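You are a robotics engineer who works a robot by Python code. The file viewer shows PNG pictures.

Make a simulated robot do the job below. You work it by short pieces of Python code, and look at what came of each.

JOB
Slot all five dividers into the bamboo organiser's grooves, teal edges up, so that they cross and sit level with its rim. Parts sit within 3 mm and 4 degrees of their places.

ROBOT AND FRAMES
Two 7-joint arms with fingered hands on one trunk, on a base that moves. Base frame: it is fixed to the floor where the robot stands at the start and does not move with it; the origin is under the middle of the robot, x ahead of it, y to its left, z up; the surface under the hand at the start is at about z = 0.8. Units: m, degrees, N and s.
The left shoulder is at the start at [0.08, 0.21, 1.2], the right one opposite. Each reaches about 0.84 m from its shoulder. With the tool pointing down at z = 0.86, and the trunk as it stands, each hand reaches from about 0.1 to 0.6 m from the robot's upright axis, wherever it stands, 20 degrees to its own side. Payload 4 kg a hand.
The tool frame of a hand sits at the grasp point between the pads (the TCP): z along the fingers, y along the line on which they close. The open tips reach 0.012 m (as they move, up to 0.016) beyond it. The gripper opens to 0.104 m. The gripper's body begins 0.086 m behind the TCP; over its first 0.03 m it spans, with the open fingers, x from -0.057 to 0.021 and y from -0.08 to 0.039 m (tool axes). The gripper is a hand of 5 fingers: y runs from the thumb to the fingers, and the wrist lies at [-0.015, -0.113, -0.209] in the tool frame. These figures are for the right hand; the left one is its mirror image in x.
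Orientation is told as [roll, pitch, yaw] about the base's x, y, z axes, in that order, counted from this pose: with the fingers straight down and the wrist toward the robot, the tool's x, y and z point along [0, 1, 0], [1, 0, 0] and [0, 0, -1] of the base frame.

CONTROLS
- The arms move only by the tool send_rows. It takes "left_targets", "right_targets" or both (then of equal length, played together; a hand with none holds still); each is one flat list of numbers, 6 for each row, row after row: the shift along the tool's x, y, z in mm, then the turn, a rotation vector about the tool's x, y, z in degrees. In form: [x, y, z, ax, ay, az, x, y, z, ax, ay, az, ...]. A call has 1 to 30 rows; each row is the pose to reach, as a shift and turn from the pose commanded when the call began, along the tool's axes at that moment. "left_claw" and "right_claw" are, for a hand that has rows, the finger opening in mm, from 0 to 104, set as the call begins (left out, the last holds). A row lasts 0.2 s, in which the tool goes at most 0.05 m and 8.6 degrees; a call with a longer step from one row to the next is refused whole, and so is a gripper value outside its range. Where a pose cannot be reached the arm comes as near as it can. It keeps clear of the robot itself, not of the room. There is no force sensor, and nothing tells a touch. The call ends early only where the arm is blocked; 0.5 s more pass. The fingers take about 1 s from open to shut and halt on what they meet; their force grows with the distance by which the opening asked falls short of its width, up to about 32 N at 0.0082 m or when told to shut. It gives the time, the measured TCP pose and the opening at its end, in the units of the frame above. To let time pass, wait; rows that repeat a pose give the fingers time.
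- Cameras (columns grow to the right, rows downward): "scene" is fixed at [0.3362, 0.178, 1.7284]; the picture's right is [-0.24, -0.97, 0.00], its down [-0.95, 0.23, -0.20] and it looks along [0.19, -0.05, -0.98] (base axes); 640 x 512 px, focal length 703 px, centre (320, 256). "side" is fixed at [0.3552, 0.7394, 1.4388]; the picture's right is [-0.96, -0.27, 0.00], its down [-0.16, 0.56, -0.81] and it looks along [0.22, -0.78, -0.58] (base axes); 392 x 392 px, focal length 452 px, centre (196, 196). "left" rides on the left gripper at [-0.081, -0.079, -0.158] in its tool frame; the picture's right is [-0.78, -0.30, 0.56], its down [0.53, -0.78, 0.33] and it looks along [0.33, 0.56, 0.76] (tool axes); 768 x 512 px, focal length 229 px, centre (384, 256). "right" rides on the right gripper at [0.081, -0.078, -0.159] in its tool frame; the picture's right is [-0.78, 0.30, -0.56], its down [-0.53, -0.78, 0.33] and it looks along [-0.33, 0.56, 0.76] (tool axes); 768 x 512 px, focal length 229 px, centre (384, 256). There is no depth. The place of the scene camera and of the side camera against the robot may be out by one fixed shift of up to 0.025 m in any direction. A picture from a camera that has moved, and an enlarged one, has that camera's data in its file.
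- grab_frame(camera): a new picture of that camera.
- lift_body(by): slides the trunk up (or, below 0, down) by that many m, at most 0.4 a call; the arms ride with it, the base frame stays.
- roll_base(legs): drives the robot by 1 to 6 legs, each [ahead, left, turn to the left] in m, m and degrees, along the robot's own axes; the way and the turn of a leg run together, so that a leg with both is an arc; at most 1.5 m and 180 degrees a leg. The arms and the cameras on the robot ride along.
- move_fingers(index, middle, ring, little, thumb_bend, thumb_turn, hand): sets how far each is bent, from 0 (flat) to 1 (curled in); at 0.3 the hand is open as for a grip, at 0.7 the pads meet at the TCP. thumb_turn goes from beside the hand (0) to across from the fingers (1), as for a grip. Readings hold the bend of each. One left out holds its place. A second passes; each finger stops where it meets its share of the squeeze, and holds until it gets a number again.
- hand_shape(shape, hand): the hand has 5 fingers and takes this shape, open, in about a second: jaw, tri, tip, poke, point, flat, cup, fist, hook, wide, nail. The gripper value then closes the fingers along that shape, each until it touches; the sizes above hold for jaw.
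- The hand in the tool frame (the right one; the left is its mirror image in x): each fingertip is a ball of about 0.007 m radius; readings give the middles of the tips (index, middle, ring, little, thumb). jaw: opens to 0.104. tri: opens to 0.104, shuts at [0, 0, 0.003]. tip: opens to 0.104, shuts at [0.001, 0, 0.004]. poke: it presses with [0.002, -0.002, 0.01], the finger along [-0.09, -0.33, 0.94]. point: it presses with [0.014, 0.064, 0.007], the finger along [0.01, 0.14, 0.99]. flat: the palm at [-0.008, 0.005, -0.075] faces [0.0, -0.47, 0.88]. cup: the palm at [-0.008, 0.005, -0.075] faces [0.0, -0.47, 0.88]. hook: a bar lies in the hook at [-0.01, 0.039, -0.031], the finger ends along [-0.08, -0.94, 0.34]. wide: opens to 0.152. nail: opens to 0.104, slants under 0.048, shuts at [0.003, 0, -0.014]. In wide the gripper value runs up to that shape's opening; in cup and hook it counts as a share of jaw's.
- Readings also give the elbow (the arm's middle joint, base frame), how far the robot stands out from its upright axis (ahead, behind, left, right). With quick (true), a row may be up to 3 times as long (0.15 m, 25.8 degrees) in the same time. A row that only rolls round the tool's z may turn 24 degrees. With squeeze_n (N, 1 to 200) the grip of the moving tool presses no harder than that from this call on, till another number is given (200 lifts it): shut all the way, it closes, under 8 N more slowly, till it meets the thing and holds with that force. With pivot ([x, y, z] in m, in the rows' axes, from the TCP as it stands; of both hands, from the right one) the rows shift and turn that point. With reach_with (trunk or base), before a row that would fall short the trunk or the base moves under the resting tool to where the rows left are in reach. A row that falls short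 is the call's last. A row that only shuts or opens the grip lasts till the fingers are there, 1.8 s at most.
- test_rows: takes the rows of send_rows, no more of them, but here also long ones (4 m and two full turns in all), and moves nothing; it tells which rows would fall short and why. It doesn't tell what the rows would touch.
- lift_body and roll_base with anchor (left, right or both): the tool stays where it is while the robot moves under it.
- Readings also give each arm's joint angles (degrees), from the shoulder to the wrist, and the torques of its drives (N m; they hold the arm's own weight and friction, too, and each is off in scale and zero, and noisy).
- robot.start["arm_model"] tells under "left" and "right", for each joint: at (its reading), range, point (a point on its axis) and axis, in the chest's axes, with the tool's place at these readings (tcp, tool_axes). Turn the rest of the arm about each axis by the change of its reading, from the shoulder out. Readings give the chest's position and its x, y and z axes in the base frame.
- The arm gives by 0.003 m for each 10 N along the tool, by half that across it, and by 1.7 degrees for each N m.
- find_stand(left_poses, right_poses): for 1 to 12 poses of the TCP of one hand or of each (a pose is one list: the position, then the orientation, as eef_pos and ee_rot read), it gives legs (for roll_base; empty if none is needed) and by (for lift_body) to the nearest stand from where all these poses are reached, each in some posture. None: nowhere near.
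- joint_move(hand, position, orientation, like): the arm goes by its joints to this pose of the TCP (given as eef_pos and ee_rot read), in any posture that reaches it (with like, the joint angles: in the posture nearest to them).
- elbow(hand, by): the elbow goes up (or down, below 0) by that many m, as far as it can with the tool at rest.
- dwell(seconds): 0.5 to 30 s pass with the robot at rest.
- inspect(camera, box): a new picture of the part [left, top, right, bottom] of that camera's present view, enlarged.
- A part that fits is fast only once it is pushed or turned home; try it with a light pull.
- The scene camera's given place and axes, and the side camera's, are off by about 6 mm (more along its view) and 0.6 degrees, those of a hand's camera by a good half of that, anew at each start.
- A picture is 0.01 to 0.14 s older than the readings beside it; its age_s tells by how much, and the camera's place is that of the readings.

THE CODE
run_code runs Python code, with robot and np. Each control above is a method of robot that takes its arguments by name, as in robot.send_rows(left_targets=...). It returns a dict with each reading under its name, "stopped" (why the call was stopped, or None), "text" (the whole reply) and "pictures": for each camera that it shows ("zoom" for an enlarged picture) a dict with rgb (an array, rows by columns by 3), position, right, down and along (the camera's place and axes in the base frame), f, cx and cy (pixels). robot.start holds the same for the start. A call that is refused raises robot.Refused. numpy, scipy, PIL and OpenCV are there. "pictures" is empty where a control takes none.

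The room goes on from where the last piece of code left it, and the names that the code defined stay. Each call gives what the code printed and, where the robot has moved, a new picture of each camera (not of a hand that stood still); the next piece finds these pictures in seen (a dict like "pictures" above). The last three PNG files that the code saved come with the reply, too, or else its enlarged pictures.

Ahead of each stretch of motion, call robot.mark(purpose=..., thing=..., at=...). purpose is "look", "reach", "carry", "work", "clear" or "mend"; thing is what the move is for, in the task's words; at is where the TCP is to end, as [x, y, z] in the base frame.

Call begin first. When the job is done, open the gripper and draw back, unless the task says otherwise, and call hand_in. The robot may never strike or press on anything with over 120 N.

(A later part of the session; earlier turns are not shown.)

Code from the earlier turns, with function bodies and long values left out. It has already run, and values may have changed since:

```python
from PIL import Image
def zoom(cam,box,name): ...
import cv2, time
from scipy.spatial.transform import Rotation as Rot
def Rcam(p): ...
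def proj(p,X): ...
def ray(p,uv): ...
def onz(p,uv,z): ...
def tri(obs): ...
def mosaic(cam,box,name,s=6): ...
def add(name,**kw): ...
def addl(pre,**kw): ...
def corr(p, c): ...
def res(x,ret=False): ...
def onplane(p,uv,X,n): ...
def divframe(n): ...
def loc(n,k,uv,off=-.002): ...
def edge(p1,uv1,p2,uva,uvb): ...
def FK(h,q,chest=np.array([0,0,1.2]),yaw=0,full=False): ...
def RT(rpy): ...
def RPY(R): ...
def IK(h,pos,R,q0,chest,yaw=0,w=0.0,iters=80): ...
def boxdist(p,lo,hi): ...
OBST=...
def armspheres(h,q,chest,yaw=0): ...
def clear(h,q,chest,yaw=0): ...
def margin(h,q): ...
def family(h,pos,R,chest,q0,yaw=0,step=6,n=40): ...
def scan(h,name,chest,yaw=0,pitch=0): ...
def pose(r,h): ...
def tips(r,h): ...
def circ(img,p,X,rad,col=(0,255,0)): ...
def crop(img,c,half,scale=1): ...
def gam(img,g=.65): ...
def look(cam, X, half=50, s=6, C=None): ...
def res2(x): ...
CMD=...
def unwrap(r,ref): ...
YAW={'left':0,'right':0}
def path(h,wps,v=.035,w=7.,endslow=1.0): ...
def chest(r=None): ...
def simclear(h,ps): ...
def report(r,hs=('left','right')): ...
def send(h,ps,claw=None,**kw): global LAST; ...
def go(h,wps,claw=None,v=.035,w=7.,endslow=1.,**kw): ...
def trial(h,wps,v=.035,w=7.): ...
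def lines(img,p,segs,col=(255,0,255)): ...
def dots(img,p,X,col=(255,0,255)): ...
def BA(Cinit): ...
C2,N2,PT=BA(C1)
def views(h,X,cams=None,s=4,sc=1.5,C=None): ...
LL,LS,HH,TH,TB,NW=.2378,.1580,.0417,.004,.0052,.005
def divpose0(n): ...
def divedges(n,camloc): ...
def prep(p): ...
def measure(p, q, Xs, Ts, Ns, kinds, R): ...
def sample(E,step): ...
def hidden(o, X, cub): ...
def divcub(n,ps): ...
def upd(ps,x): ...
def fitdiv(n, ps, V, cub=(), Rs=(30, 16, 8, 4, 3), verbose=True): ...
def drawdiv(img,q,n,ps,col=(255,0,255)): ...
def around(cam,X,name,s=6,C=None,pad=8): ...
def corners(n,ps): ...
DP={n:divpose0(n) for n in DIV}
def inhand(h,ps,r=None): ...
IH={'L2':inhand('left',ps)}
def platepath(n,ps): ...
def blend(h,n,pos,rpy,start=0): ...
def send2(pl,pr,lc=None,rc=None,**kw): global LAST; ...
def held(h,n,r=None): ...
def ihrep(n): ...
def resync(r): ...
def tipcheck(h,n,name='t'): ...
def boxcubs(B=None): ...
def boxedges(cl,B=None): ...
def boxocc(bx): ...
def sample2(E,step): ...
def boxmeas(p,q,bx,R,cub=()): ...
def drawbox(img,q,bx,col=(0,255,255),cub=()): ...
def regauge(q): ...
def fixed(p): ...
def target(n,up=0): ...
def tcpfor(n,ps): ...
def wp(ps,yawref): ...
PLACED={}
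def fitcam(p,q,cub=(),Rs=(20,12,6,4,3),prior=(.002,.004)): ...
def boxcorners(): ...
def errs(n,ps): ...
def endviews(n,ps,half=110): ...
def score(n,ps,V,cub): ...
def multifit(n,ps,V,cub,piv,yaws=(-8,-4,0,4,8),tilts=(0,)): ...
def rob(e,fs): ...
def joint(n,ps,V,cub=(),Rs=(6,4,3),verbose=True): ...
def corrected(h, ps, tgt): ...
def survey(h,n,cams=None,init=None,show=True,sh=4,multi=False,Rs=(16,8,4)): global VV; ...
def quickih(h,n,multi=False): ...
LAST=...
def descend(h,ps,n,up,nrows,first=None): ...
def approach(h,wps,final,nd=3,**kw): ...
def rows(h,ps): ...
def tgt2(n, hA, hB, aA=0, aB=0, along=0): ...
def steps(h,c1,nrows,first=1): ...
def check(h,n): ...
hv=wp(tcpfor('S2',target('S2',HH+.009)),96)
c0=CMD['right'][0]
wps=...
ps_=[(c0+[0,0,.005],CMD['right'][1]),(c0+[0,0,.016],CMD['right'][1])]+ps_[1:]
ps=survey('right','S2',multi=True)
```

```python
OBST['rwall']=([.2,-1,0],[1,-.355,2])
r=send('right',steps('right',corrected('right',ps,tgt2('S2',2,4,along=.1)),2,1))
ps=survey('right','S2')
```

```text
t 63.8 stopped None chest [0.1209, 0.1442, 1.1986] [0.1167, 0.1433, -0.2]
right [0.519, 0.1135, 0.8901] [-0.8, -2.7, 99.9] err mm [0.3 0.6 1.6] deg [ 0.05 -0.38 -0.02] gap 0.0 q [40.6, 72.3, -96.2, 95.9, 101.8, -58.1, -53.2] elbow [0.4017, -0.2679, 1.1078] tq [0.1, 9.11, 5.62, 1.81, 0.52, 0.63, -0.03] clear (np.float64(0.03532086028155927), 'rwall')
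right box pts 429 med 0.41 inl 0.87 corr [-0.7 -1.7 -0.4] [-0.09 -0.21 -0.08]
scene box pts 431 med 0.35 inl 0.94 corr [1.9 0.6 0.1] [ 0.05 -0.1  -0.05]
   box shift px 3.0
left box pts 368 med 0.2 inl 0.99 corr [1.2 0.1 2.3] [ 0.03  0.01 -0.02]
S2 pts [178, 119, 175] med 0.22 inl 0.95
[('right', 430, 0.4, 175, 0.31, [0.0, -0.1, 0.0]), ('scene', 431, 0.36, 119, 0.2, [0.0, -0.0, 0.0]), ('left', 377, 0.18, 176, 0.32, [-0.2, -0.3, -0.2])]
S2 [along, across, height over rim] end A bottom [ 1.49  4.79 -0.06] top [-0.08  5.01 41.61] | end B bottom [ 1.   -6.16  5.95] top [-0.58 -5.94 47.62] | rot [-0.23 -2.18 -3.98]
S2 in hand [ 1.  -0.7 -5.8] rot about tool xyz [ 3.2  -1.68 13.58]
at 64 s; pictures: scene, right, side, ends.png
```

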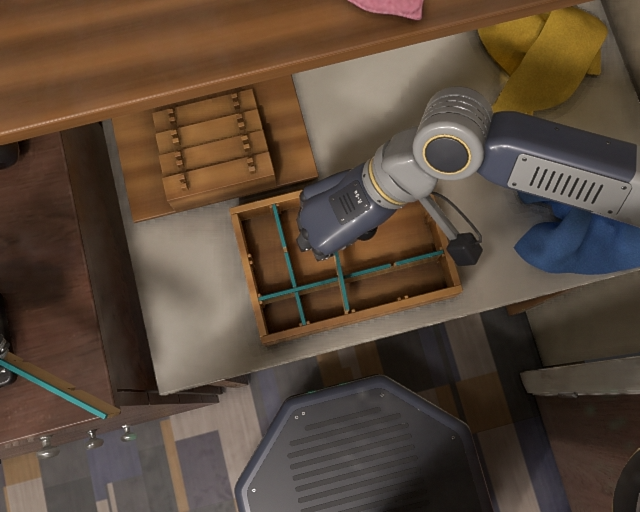

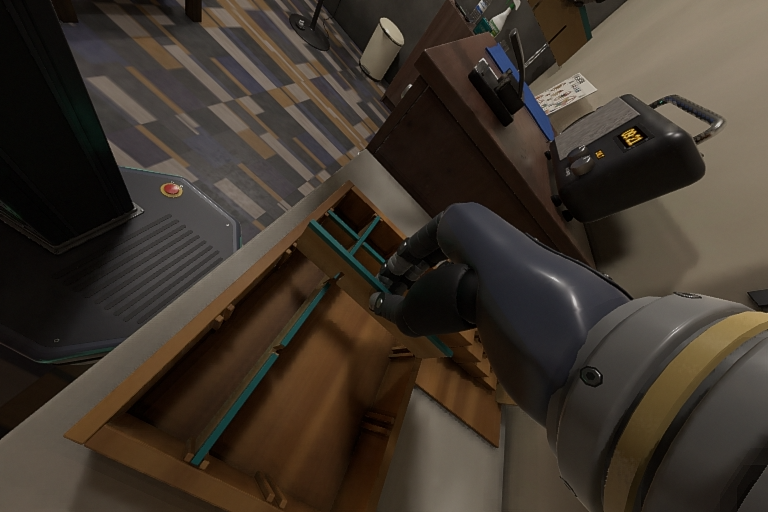

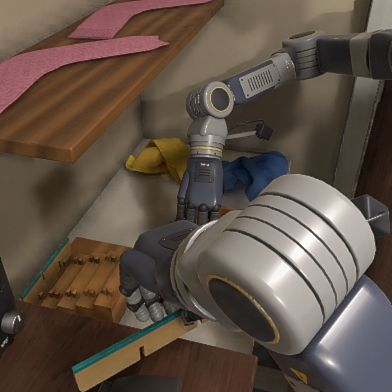

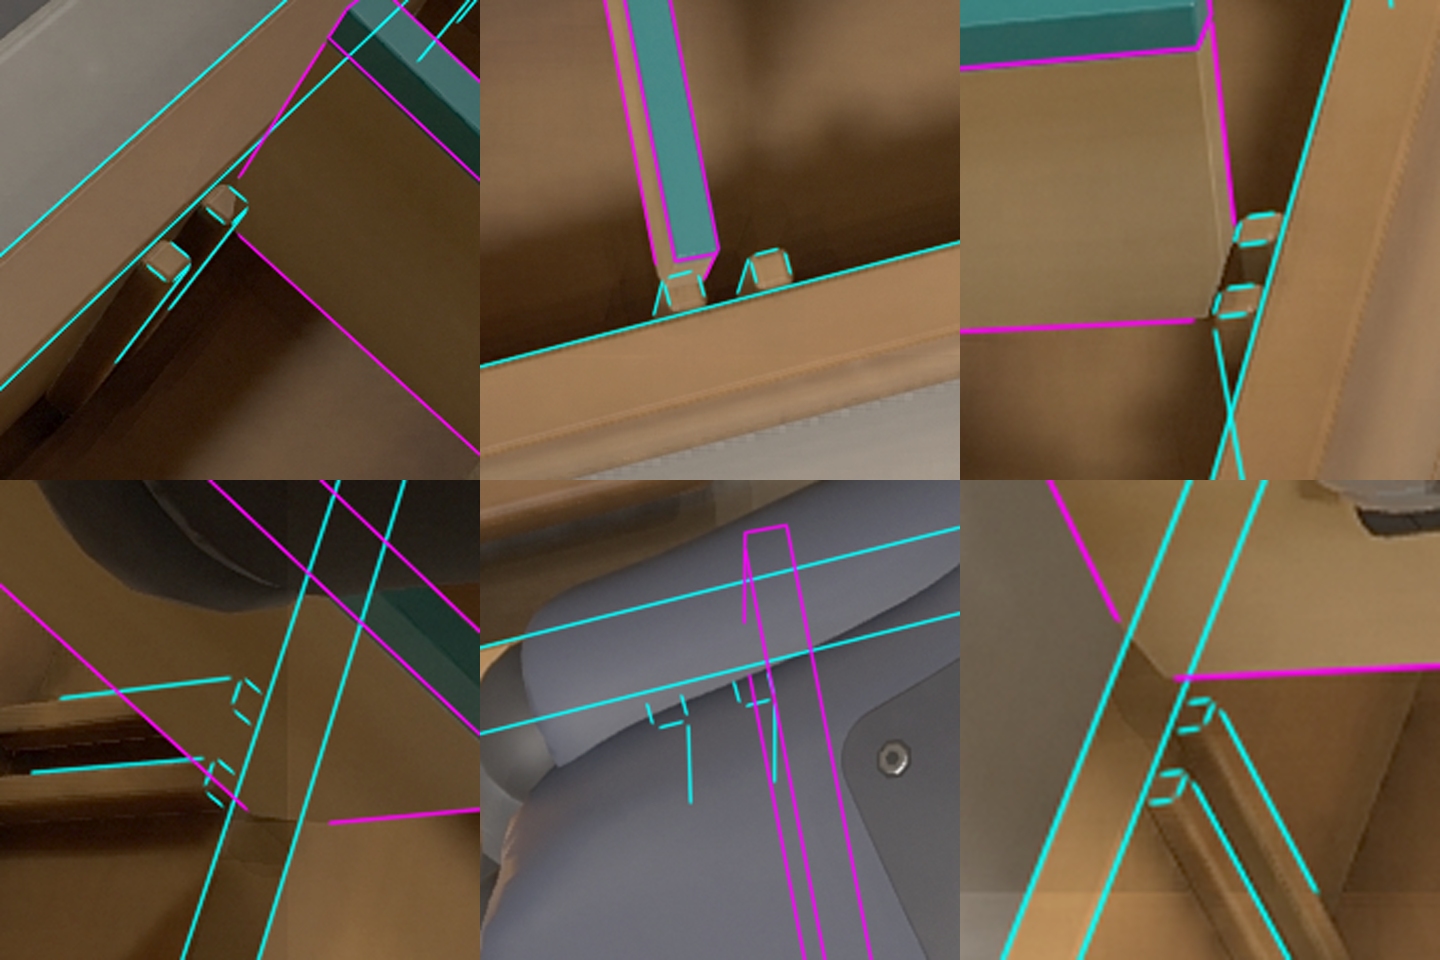

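```python
print(r['right_fingertips'])
r=robot.dwell(seconds=2);LAST=r;print(r['right_fingertips'])
ps=survey('right','S2',multi=True)
```

```text
[[0.0034, 0.0086, 0.0035], [-0.0111, 0.0065, 0.0027], [-0.0264, 0.0016, -0.0005], [-0.0429, 0.0042, -0.012], [0.0003, -0.0054, 0.0036]]
[[0.0067, 0.0076, 0.0047], [-0.0111, 0.0065, 0.0027], [-0.0264, 0.003, 0.0004], [-0.0429, 0.0042, -0.012], [0.0005, -0.0067, 0.0021]]
right box pts 425 med 0.39 inl 0.89 corr [-0.9 -1.6 -0.2] [-0.12 -0.21 -0.09]
scene box pts 425 med 0.35 inl 0.93 corr [1.9 0.7 0. ] [ 0.05 -0.09 -0.06]
   box shift px 3.0
left box pts 369 med 0.21 inl 0.99 corr [1.3 0.1 2.2] [ 0.03  0.   -0.01]
S2 pts [173, 119, 193] med 0.27 inl 0.98
[('right', 434, 0.4, 175, 0.29, [0.1, -0.0, 0.0]), ('scene', 425, 0.34, 119, 0.26, [-0.0, 0.0, 0.0]), ('left', 368, 0.21, 193, 0.38, [-0.3, -0.3, -0.2])]
S2 [along, across, height over rim] end A bottom [ 0.03 -1.55  1.51] top [-0.59 -1.59 43.21] | end B bottom [ 0.02 -0.94  3.87] top [-0.61 -0.98 45.57] | rot [ 0.05 -0.86  0.22]
S2 in hand [ 1.4 -1.4 -5.5] rot about tool xyz [ 2.78 -0.28  9.42]
at 66 s; pictures: scene, side, ends.png
```

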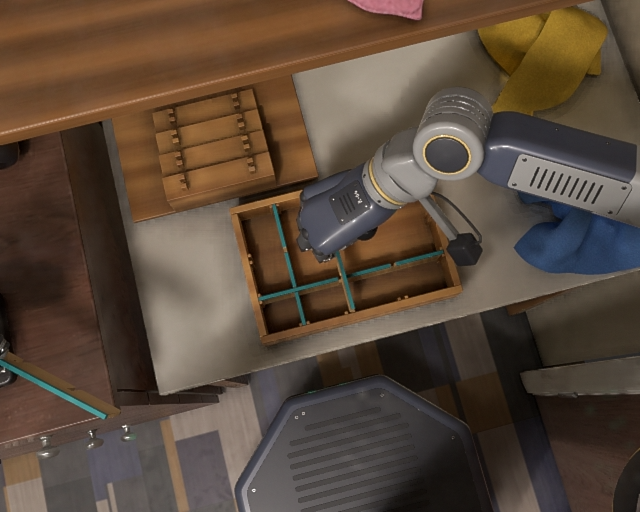

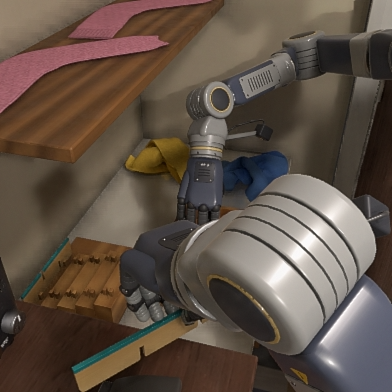

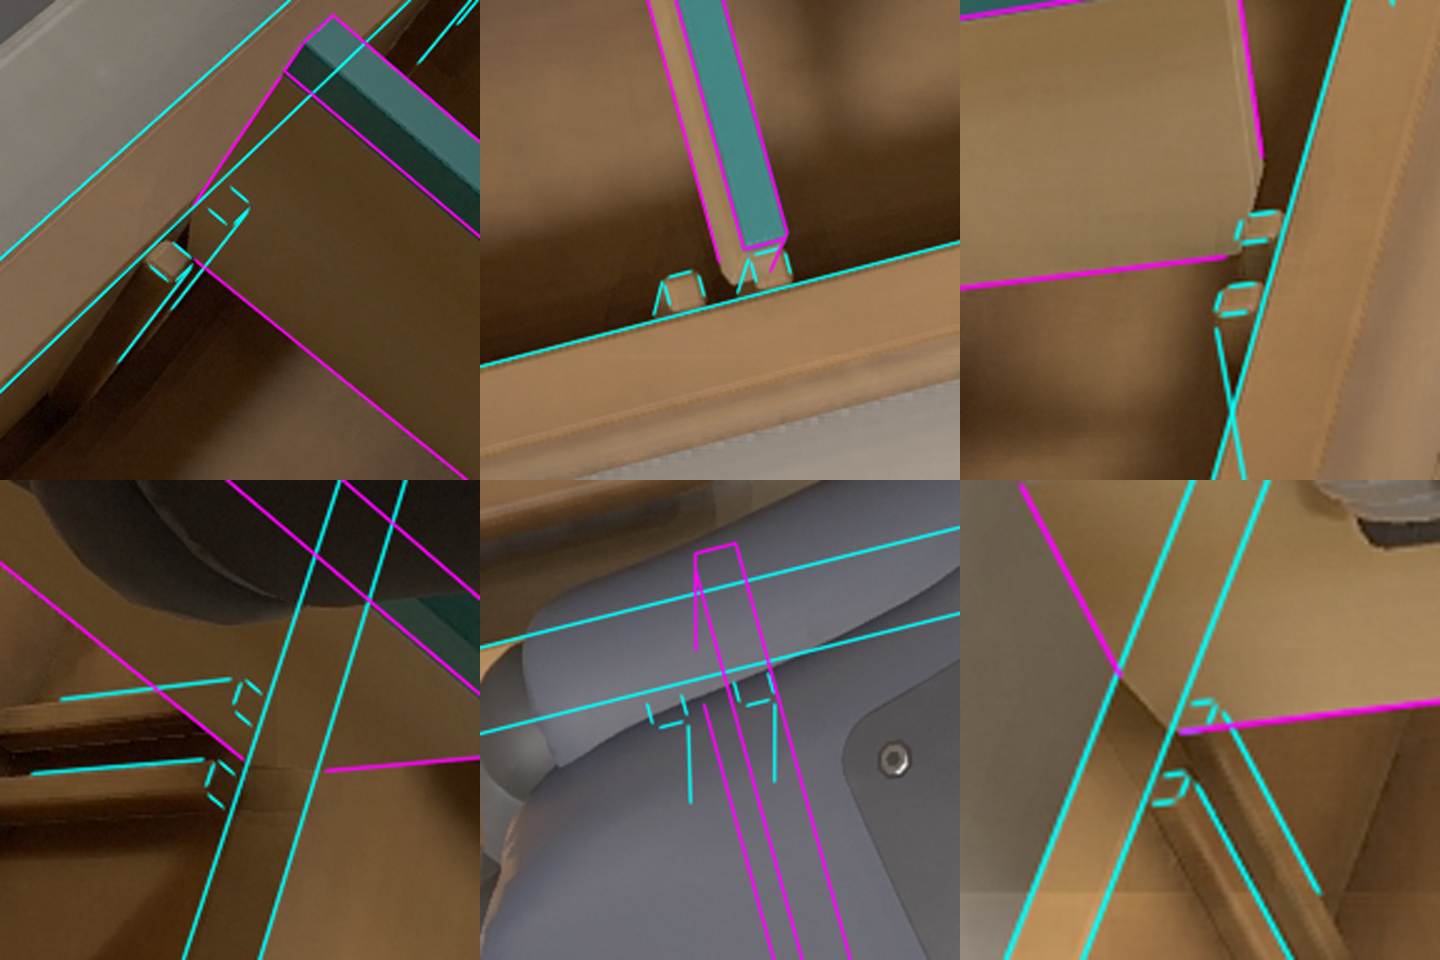

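```python
r=send('right',steps('right',corrected('right',ps,tgt2('S2',1.2,3,along=.1)),2,1))
ps=survey('right','S2',multi=True)
```

```text
t 66.4 stopped None chest [0.1209, 0.1442, 1.1986] [0.1167, 0.1433, -0.2]
right [0.5182, 0.1137, 0.8895] [-0.3, -2.7, 99.9] err mm [-0.7 -0.5  1.6] deg [ 0.02 -0.1   0.22] gap 0.0 q [40.2, 72.1, -96.0, 95.4, 102.2, -58.4, -53.2] elbow [0.4036, -0.2643, 1.1082] tq [-0.19, 9.19, 5.59, 1.87, 0.55, 0.59, -0.01] clear (np.float64(0.03696141495104609), 'rwall')
right box pts 429 med 0.39 inl 0.88 corr [-1.8 -0.3 -0.8] [-0.15 -0.09 -0.07]
scene box pts 425 med 0.35 inl 0.94 corr [1.8 0.9 0. ] [ 0.06 -0.09 -0.06]
   box shift px 3.0
left box pts 364 med 0.2 inl 0.99 corr [ 1.2 -0.1  2.1] [ 0.03  0.01 -0.01]
S2 pts [172, 121, 190] med 0.25 inl 0.96
[('right', 431, 0.4, 171, 0.26, [0.0, -0.1, 0.0]), ('scene', 427, 0.35, 121, 0.25, [0.0, 0.0, -0.0]), ('left', 365, 0.21, 190, 0.39, [-0.2, -0.1, -0.1])]
S2 [along, across, height over rim] end A bottom [-0.18 -0.42  2.51] top [-0.43 -0.54 44.21] | end B bottom [-0.18  0.09  3.47] top [-0.44 -0.02 45.17] | rot [ 0.15 -0.35  0.19]
S2 in hand [ 0.3 -0.8 -6.4] rot about tool xyz [ 2.6  -0.29  9.47]
at 66 s; pictures: scene, side, ends.png
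```

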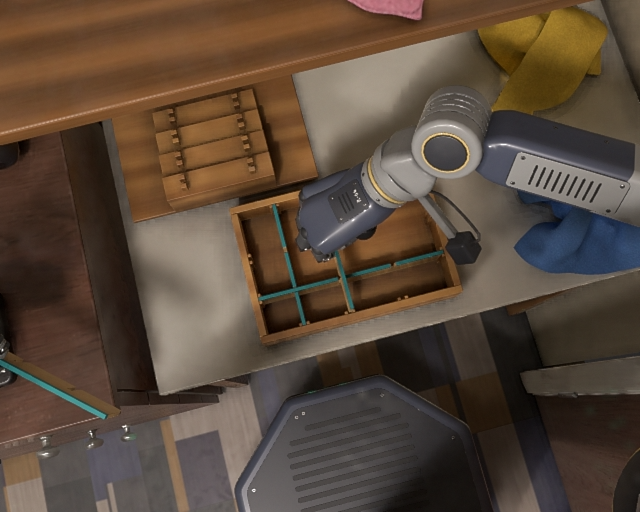

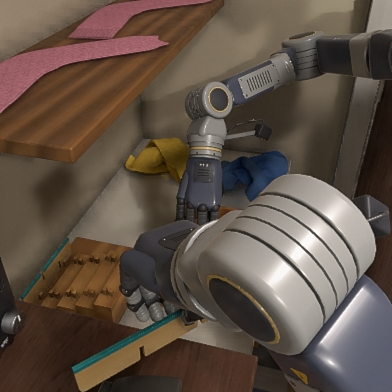

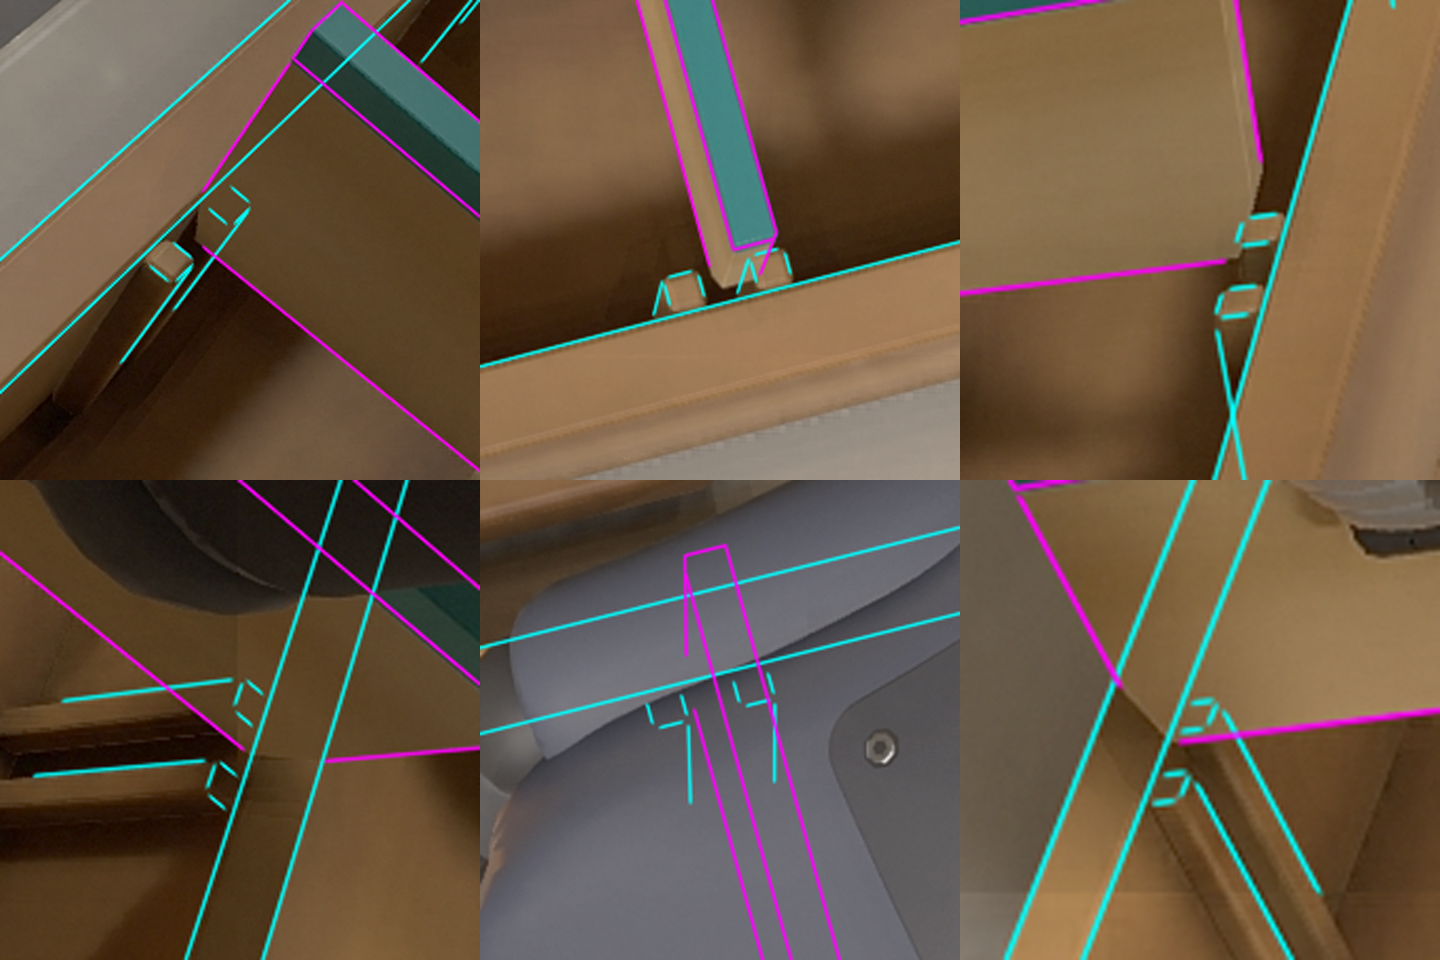

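```python
r=send('right',steps('right',corrected('right',ps,tgt2('S2',-10,-10,along=0)),4,1))
ps=survey('right','S2')
```

```text
t 67.5 stopped None chest [0.1209, 0.1442, 1.1986] [0.1167, 0.1433, -0.2]
right [0.5181, 0.1131, 0.8761] [-0.2, -2.8, 99.4] err mm [-1.2 -1.4  1.2] deg [ 0.25 -0.33 -0.09] gap 0.0 q [40.3, 70.6, -97.2, 94.6, 100.9, -57.4, -53.7] elbow [0.3973, -0.2646, 1.0992] tq [0.25, 9.28, 5.64, 2.15, 0.59, 0.63, -0.02] clear (np.float64(0.038158724013203346), 'rwall')
right box pts 389 med 0.36 inl 0.88 corr [ 0.6 -0.6 -0.4] [-0.06 -0.09 -0.07]
scene box pts 404 med 0.35 inl 0.92 corr [1.3 1.  0. ] [ 0.07 -0.05 -0.06]
   box shift px 2.9
left box pts 360 med 0.22 inl 0.99 corr [ 1.2 -0.1  2.2] [ 0.02  0.01 -0.01]
S2 pts [170, 121, 192] med 0.22 inl 0.95
[('right', 398, 0.37, 172, 0.31, [0.1, -0.0, 0.0]), ('scene', 407, 0.36, 121, 0.21, [0.0, 0.0, -0.0]), ('left', 362, 0.22, 191, 0.33, [-0.2, -0.2, -0.1])]
S2 [along, across, height over rim] end A bottom [  0.2    0.45 -10.72] top [-0.45  0.4  30.97] | end B bottom [ 0.18  0.02 -8.28] top [-0.47 -0.03 33.42] | rot [ 0.07 -0.89 -0.16]
S2 in hand [ 0.1  0.3 -7.3] rot about tool xyz [ 2.82 -0.92  9.31]
at 68 s; pictures: scene, right, side, ends.png
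```

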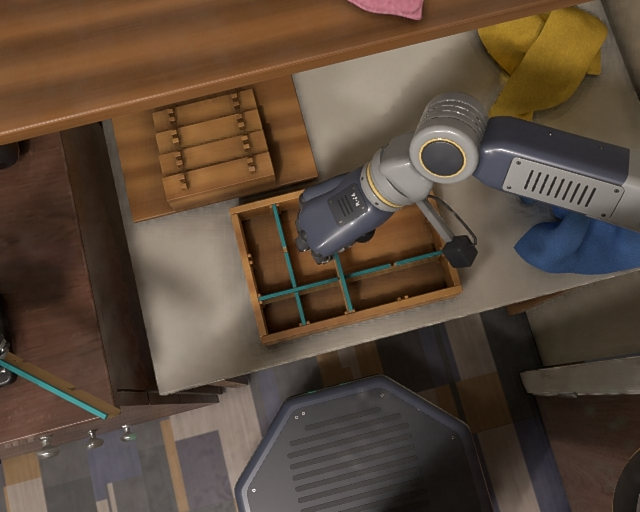

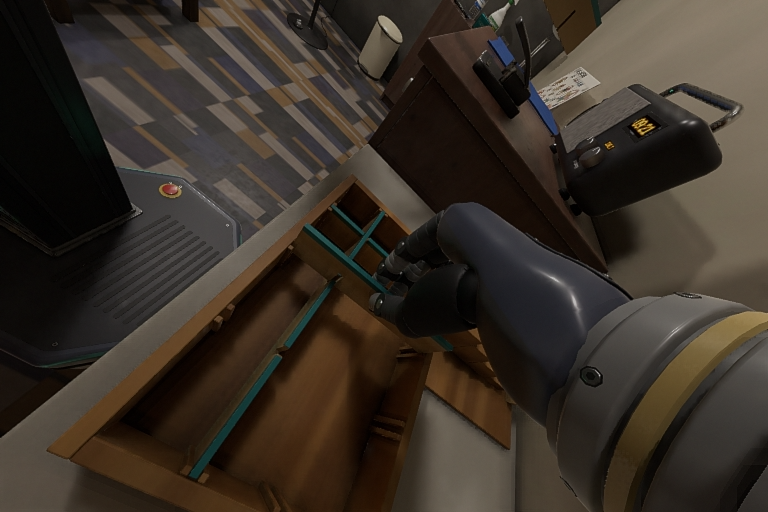

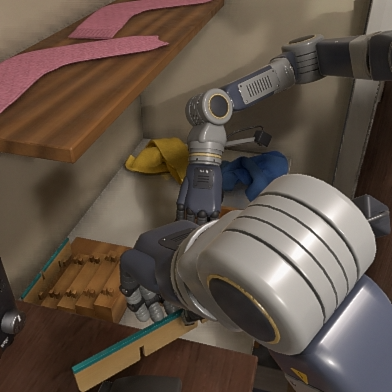

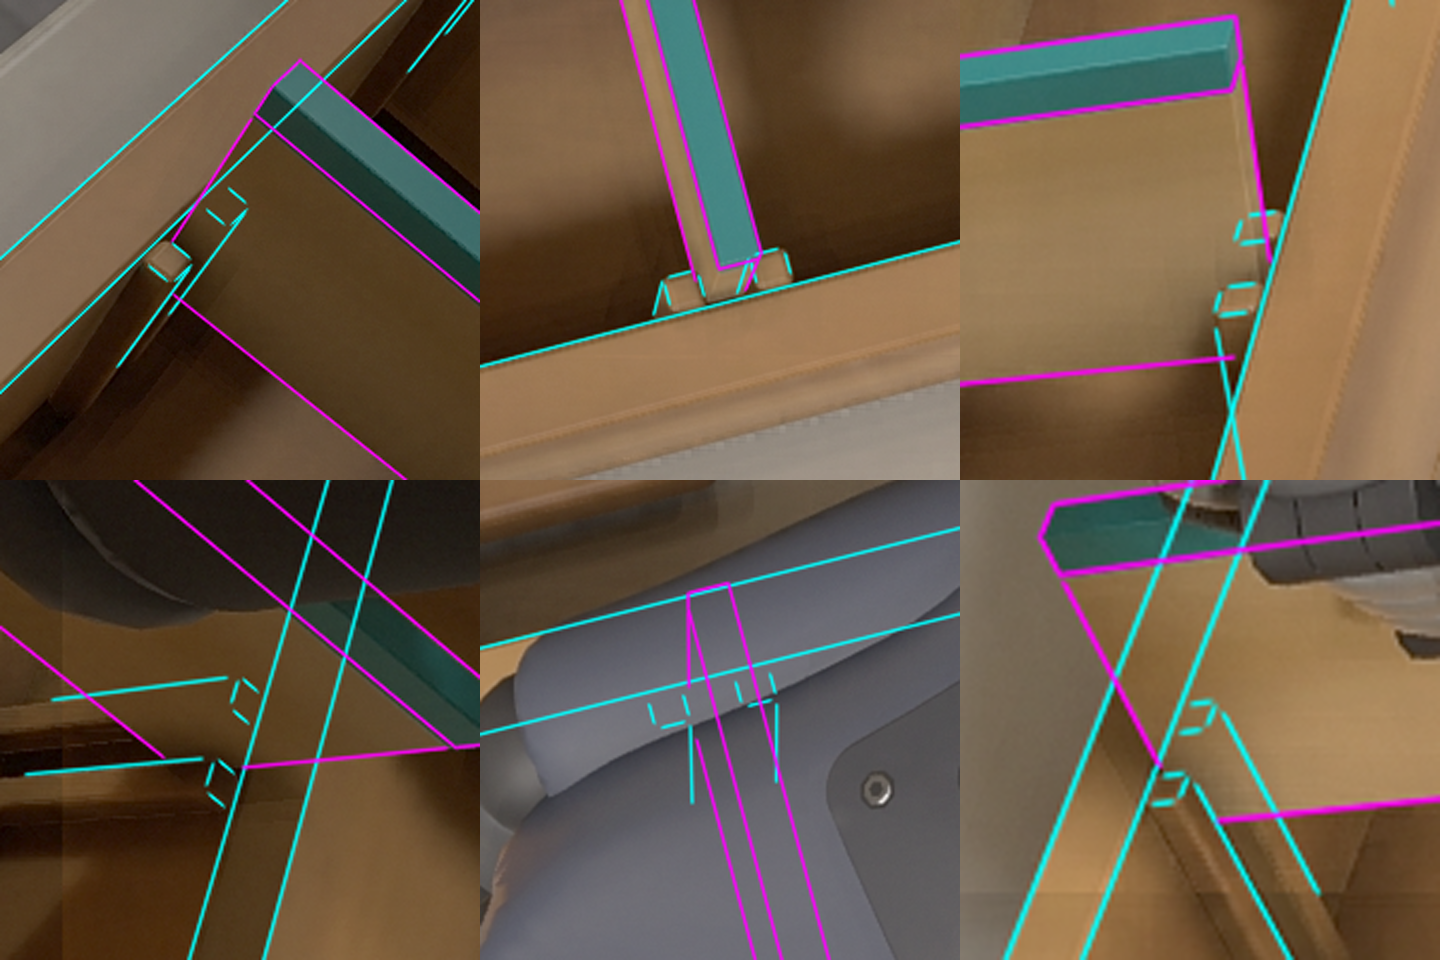

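```python
robot.mark(purpose='work',thing='short divider with its bottom notch on the left, pressed home',at=[.518,.113,.843])
r=send('right',steps('right',corrected('right',ps,tgt2('S2',-HH*1000-2.5,-HH*1000-2.5,along=-.1)),6,2))
ps=survey('right','S2')
```

```text
t 69.1 stopped None chest [0.119, 0.1443, 1.2013] [0.1167, 0.1433, -0.2]
right [0.5189, 0.1156, 0.844] [0.9, -2.8, 99.4] err mm [-0.6  1.3  3.8] deg [ 0.14 -0.13 -0.19] gap 0.0 q [39.5, 66.7, -99.8, 90.3, 100.0, -55.9, -57.3] elbow [0.3995, -0.2568, 1.0851] tq [-0.51, 8.24, 2.69, 1.11, -0.07, 0.09, -0.07] clear (np.float64(0.04566129853132721), 'rwall')
right box pts 383 med 0.38 inl 0.87 corr [-0.4 -0.   0.9] [-0.08 -0.25 -0.11]
scene box pts 428 med 0.35 inl 0.93 corr [ 1.7  1.  -0. ] [ 0.07 -0.08 -0.06]
   box shift px 3.0
left box pts 364 med 0.18 inl 0.98 corr [0.3 0.7 0.6] [ 0.04  0.01 -0.07]
S2 pts [115, 104, 129] med 0.29 inl 0.98
[('right', 390, 0.4, 117, 0.23, [-0.0, -0.0, 0.0]), ('scene', 433, 0.38, 106, 0.38, [0.0, 0.0, 0.0]), ('left', 375, 0.19, 130, 0.28, [-0.4, -0.5, -0.2])]
S2 [along, across, height over rim] end A bottom [ -0.34   0.39 -41.44] top [-0.34  0.41  0.26] | end B bottom [ -0.34   0.24 -41.43] top [-0.34  0.27  0.27] | rot [-0.03 -0.   -0.05]
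S2 in hand [ 1.3 -1.9 -7.5] rot about tool xyz [ 2.75 -1.12  9.25]
at 69 s; pictures: scene, right, side, ends.png
```

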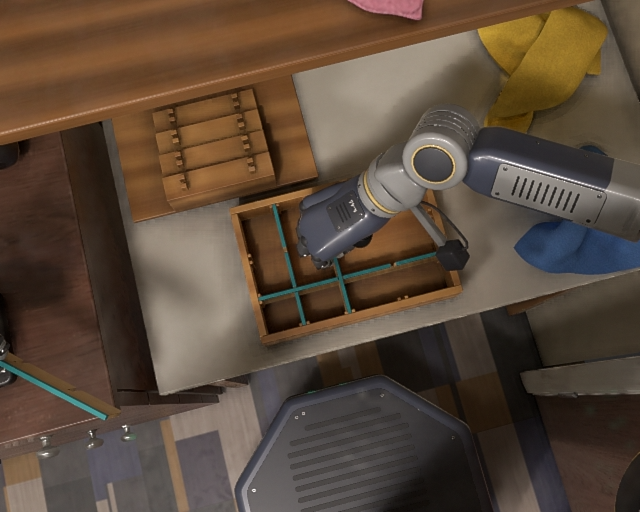

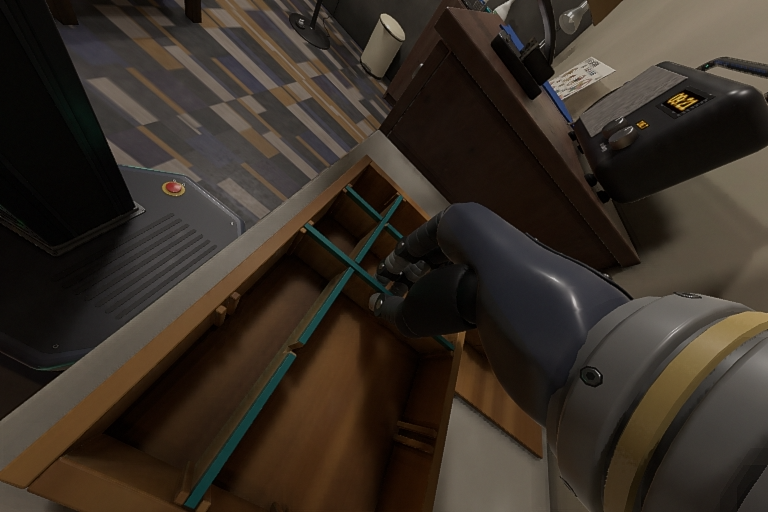

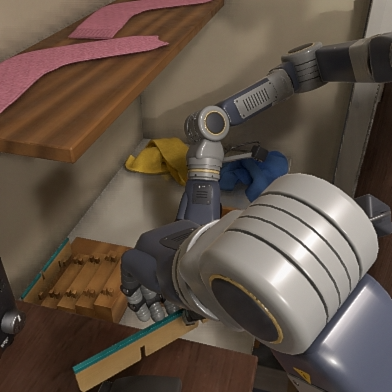

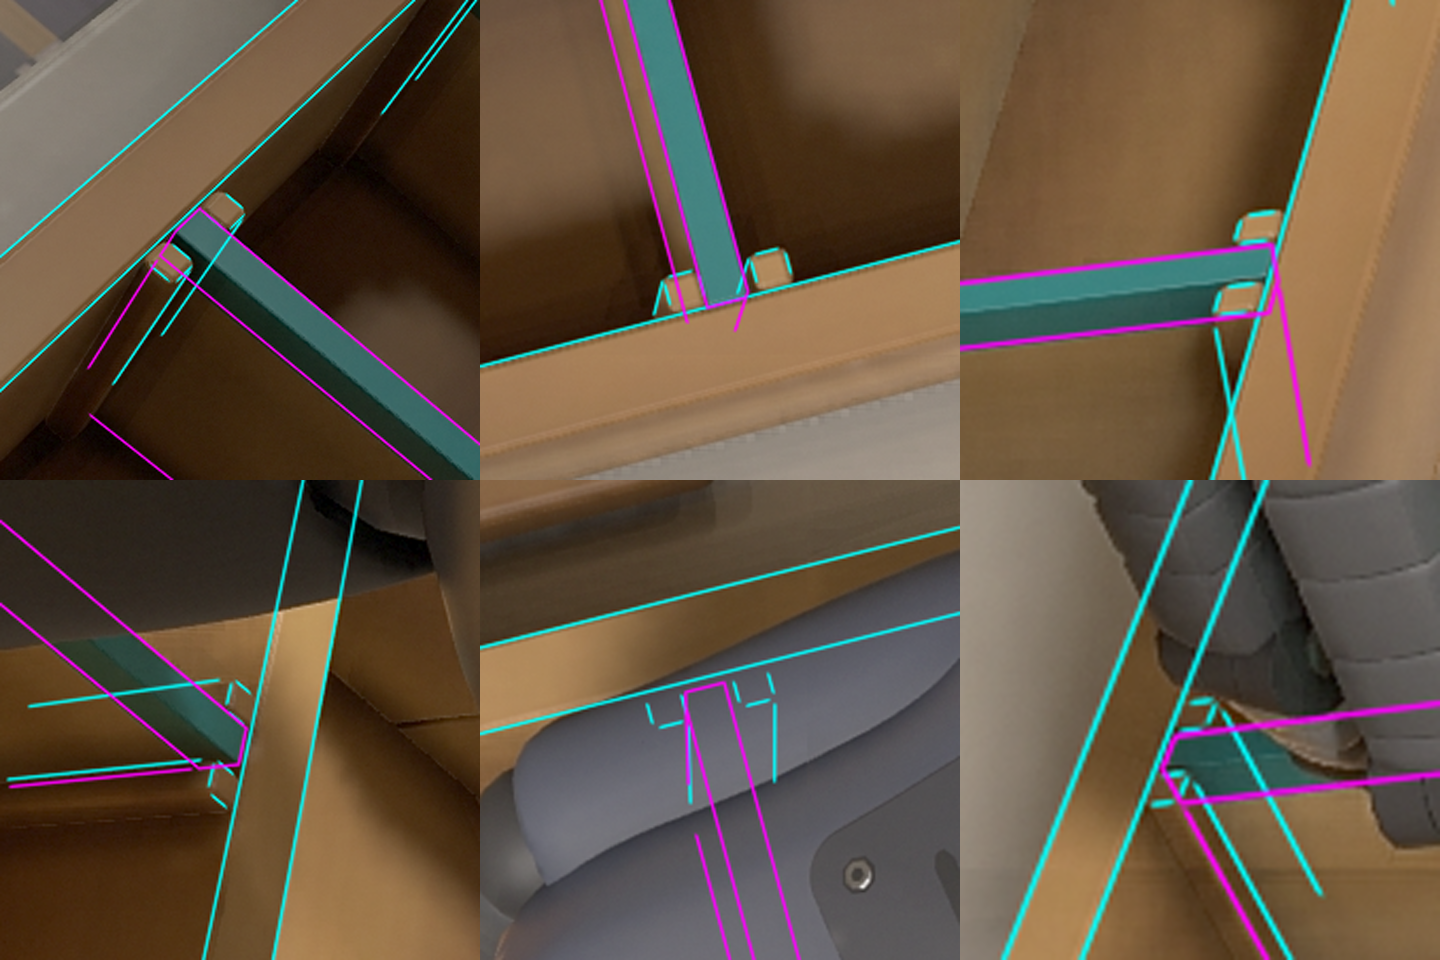

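```python
PLACED['S2']=ps
robot.mark(purpose='clear',thing='short divider with its bottom notch on the left',at=[.519,.115,.88])
r=send('right',[(CMD['right'][0]+[0,0,.002],CMD['right'][1])]*2,claw=16)
del IH['S2'];YAW['right']=99;print(DP['S3'][0])
G3=[.7935,.2693,.8435]
wps=[([.5195,.1145,.872],[.5,-2.8,98]),([.58,.155,.906],[0,-8,62]),([.73,.25,.902],[0,-11,8]),([G3[0],G3[1],.868],[0,-10,2])]
ps_,Q=approach('right',wps,G3,v=.032,w=8,endslow=.5);print(len(ps_));print(simclear('right',ps_));print(Q.round(3))
print(robot.test_rows(right_targets=rows('right',ps_))['text'])
IH['S3']=(np.array([-.037,-.005,-.0065]),Rot.from_rotvec(np.radians([2.6,0,9])).as_matrix()@np.diag([-1,1,-1.]))
hv=wp(tcpfor('S3',target('S3',HH+.009)),-80);print(hv);del IH['S3']
extra=[(np.array(p_),RT(a_)) for p_,a_ in [([.79,.269,.875],[0,-10,2]),([.74,.25,.92],[0,-12,0]),([.65,.19,.93],[0,-12,-25]),([.58,.10,.92],[0,-8,-55]),hv,(hv[0]-[0,0,.052],hv[1])]]
print(robot.test_rows(right_targets=rows('right',ps_[1::2]+[ps_[-1]]+extra))['text'])
```

```text
t 70.0 stopped None chest [0.1197, 0.1435, 1.2011] [0.1167, 0.1434, -0.2]
right [0.5192, 0.1127, 0.8422] [1.1, -2.7, 99.3] err mm [-0.3 -1.6  0. ] deg [ 0.01  0.05 -0.28] gap 0.0144 q [39.5, 66.7, -99.9, 90.2, 99.9, -56.0, -57.3] elbow [0.3975, -0.2605, 1.0842] tq [0.28, 9.14, 5.59, 2.92, 0.58, 0.5, 0.04] clear (np.float64(0.04485716897563767), 'rwall')
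[0.79337865 0.2324855  0.85046185]
20
([(48, 'rwall', 50, np.float64(0.0)), (43, 'rwall', 53, np.float64(0.0)), (42, 'rwall', 51, np.float64(0.0)), (43, 'rwall', 49, np.float64(0.0)), (48, 'rwall', 48, np.float64(0.0)), (55, 'rwall', 48, np.float64(0.0)), (69, 'rwall', 48, np.float64(0.0)), (78, 'shelf', 49, np.float64(0.0)), (79, 'shelf', 52, np.float64(0.0)), (77, 'shelf', 55, np.float64(0.0)), (74, 'shelf', 51, np.float64(0.0)), (69, 'shelf', 48, np.float64(0.0)), (62, 'shelf', 47, np.float64(0.0)), (60, 'bracket2', 49, np.float64(0.0)), (42, 'wall', 41, np.float64(0.0)), (27, 'wall', 31, np.float64(0.0)), (21, 'wall', 28, np.float64(0.0)), (21, 'wall', 26, np.float64(0.0)), (21, 'wall', 25, np.float64(0.0)), (21, 'wall', 24, np.float64(0.0))], array([-23.60614919,  66.18000659, -62.16575926,  25.57571233,  13.92002335, -50.43843839,  62.92958739]))
[[  0.52    0.114   0.851   0.885  -2.694  99.447]
 [  0.52    0.115   0.877   0.419  -2.956  96.774]
 [  0.532   0.123   0.891   0.219  -4.237  88.916]
 [  0.545   0.132   0.898   0.111  -5.511  81.054]
 [  0.559   0.141   0.903   0.042  -6.687  73.177]
 [  0.573   0.151   0.906   0.004  -7.682  65.276]
 [  0.59    0.162   0.906   0.     -8.371  57.341]
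 [  0.607   0.174   0.906   0.     -8.933  49.397]
 [  0.625   0.186   0.906   0.     -9.438  41.448]
 [  0.644   0.2     0.905   0.     -9.899  33.497]
 [  0.665   0.214   0.905   0.    -10.321  25.543]
 [  0.689   0.229   0.904   0.    -10.695  17.588]
 [  0.717   0.244   0.903   0.    -10.962  10.324]
 [  0.746   0.256   0.898   0.    -10.933   5.873]
 [  0.772   0.264   0.883   0.    -10.533   2.924]
 [  0.788   0.268   0.872   0.    -10.149   2.065]
 [  0.794   0.269   0.868   0.    -10.      2.   ]]
every row is in reach
right fingertips at the last pose, as now bent (base frame): [[0.808, 0.276, 0.844], [0.807, 0.258, 0.844], [0.805, 0.241, 0.847], [0.803, 0.226, 0.859], [0.78, 0.269, 0.841]]
(array([0.55605347, 0.04586901, 0.89550099]), array([ -0.20395768,  -2.58931235, -80.77384776]))
every row is in reach
right fingertips at the last pose, as now bent (base frame): [[0.564, 0.033, 0.841], [0.546, 0.031, 0.841], [0.53, 0.03, 0.845], [0.515, 0.029, 0.857], [0.553, 0.059, 0.842]]
at 70 s; pictures: scene, right, side
```

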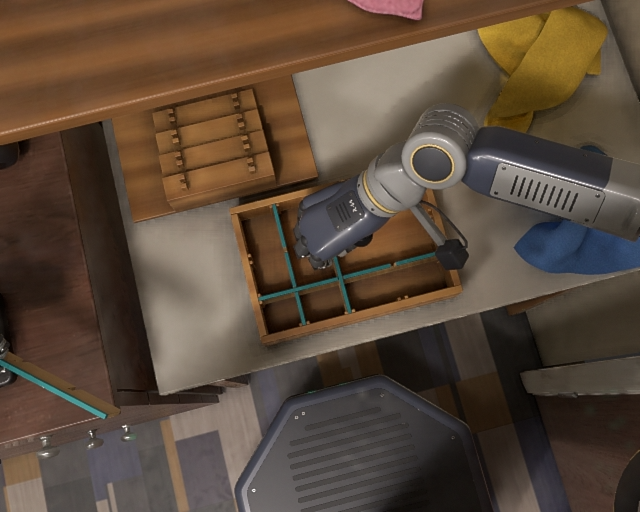

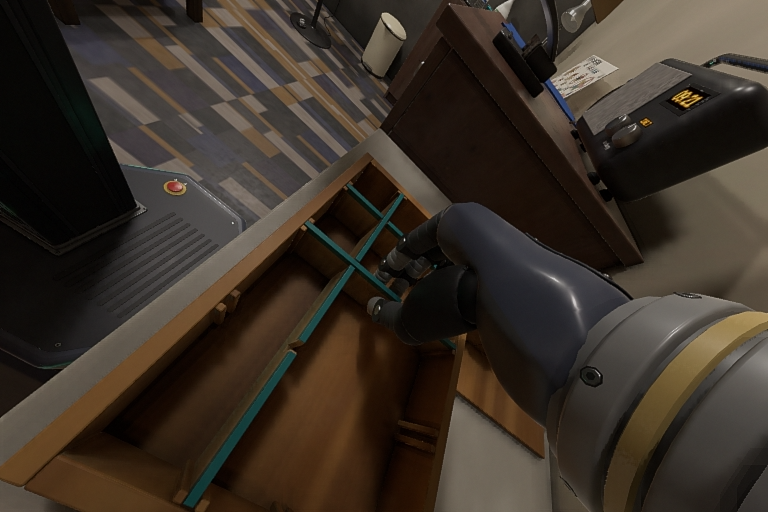

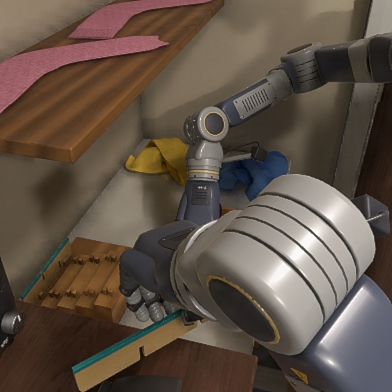

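```python
robot.mark(purpose='reach',thing='short divider with its bottom notch on the right',at=G3)
r=send('right',ps_);YAW['right']=2
quickih('left','L2');ps=check('right','S3')
p=look('side',CMD['right'][0]+[0,0,.02],C=C2,s=4);img=gam(p['rgb']);q=corr(p,C2['side']);circ(img,q,tips(r,'right'),.007);drawdiv(img,q,'S3',DP['S3']);Image.fromarray(cv2.resize(img,None,fx=2,fy=2,interpolation=cv2.INTER_CUBIC)).save('t.png')
```

```text
t 74.5 stopped None chest [0.1185, 0.1444, 1.2009] [0.1166, 0.1433, -0.2]
right [0.7924, 0.2697, 0.848] [-0.1, -10.9, 2.2] err mm [-1.1  0.4  4.5] deg [-0.07 -0.9   0.18] gap 0.0157 q [-20.4, 68.9, -77.5, 29.6, 23.8, -51.0, 68.8] elbow [0.4621, 0.0135, 1.0897] tq [2.1, 16.07, 2.11, 0.17, -1.16, 0.57, 0.06] clear (np.float64(0.025832342222104638), 'wall')
L2 in hand [-3.5 -0.2 -3.6] rot about tool xyz [ 2.54 -1.24 -5.11]
score 122 plate in tool [-35.5  -0.5  -3.9] seen minus map [-0.8  1.7  1.4] [ 0.37 -1.36  0.12]
at 74 s; pictures: scene, right, side, a.png, t.png
```

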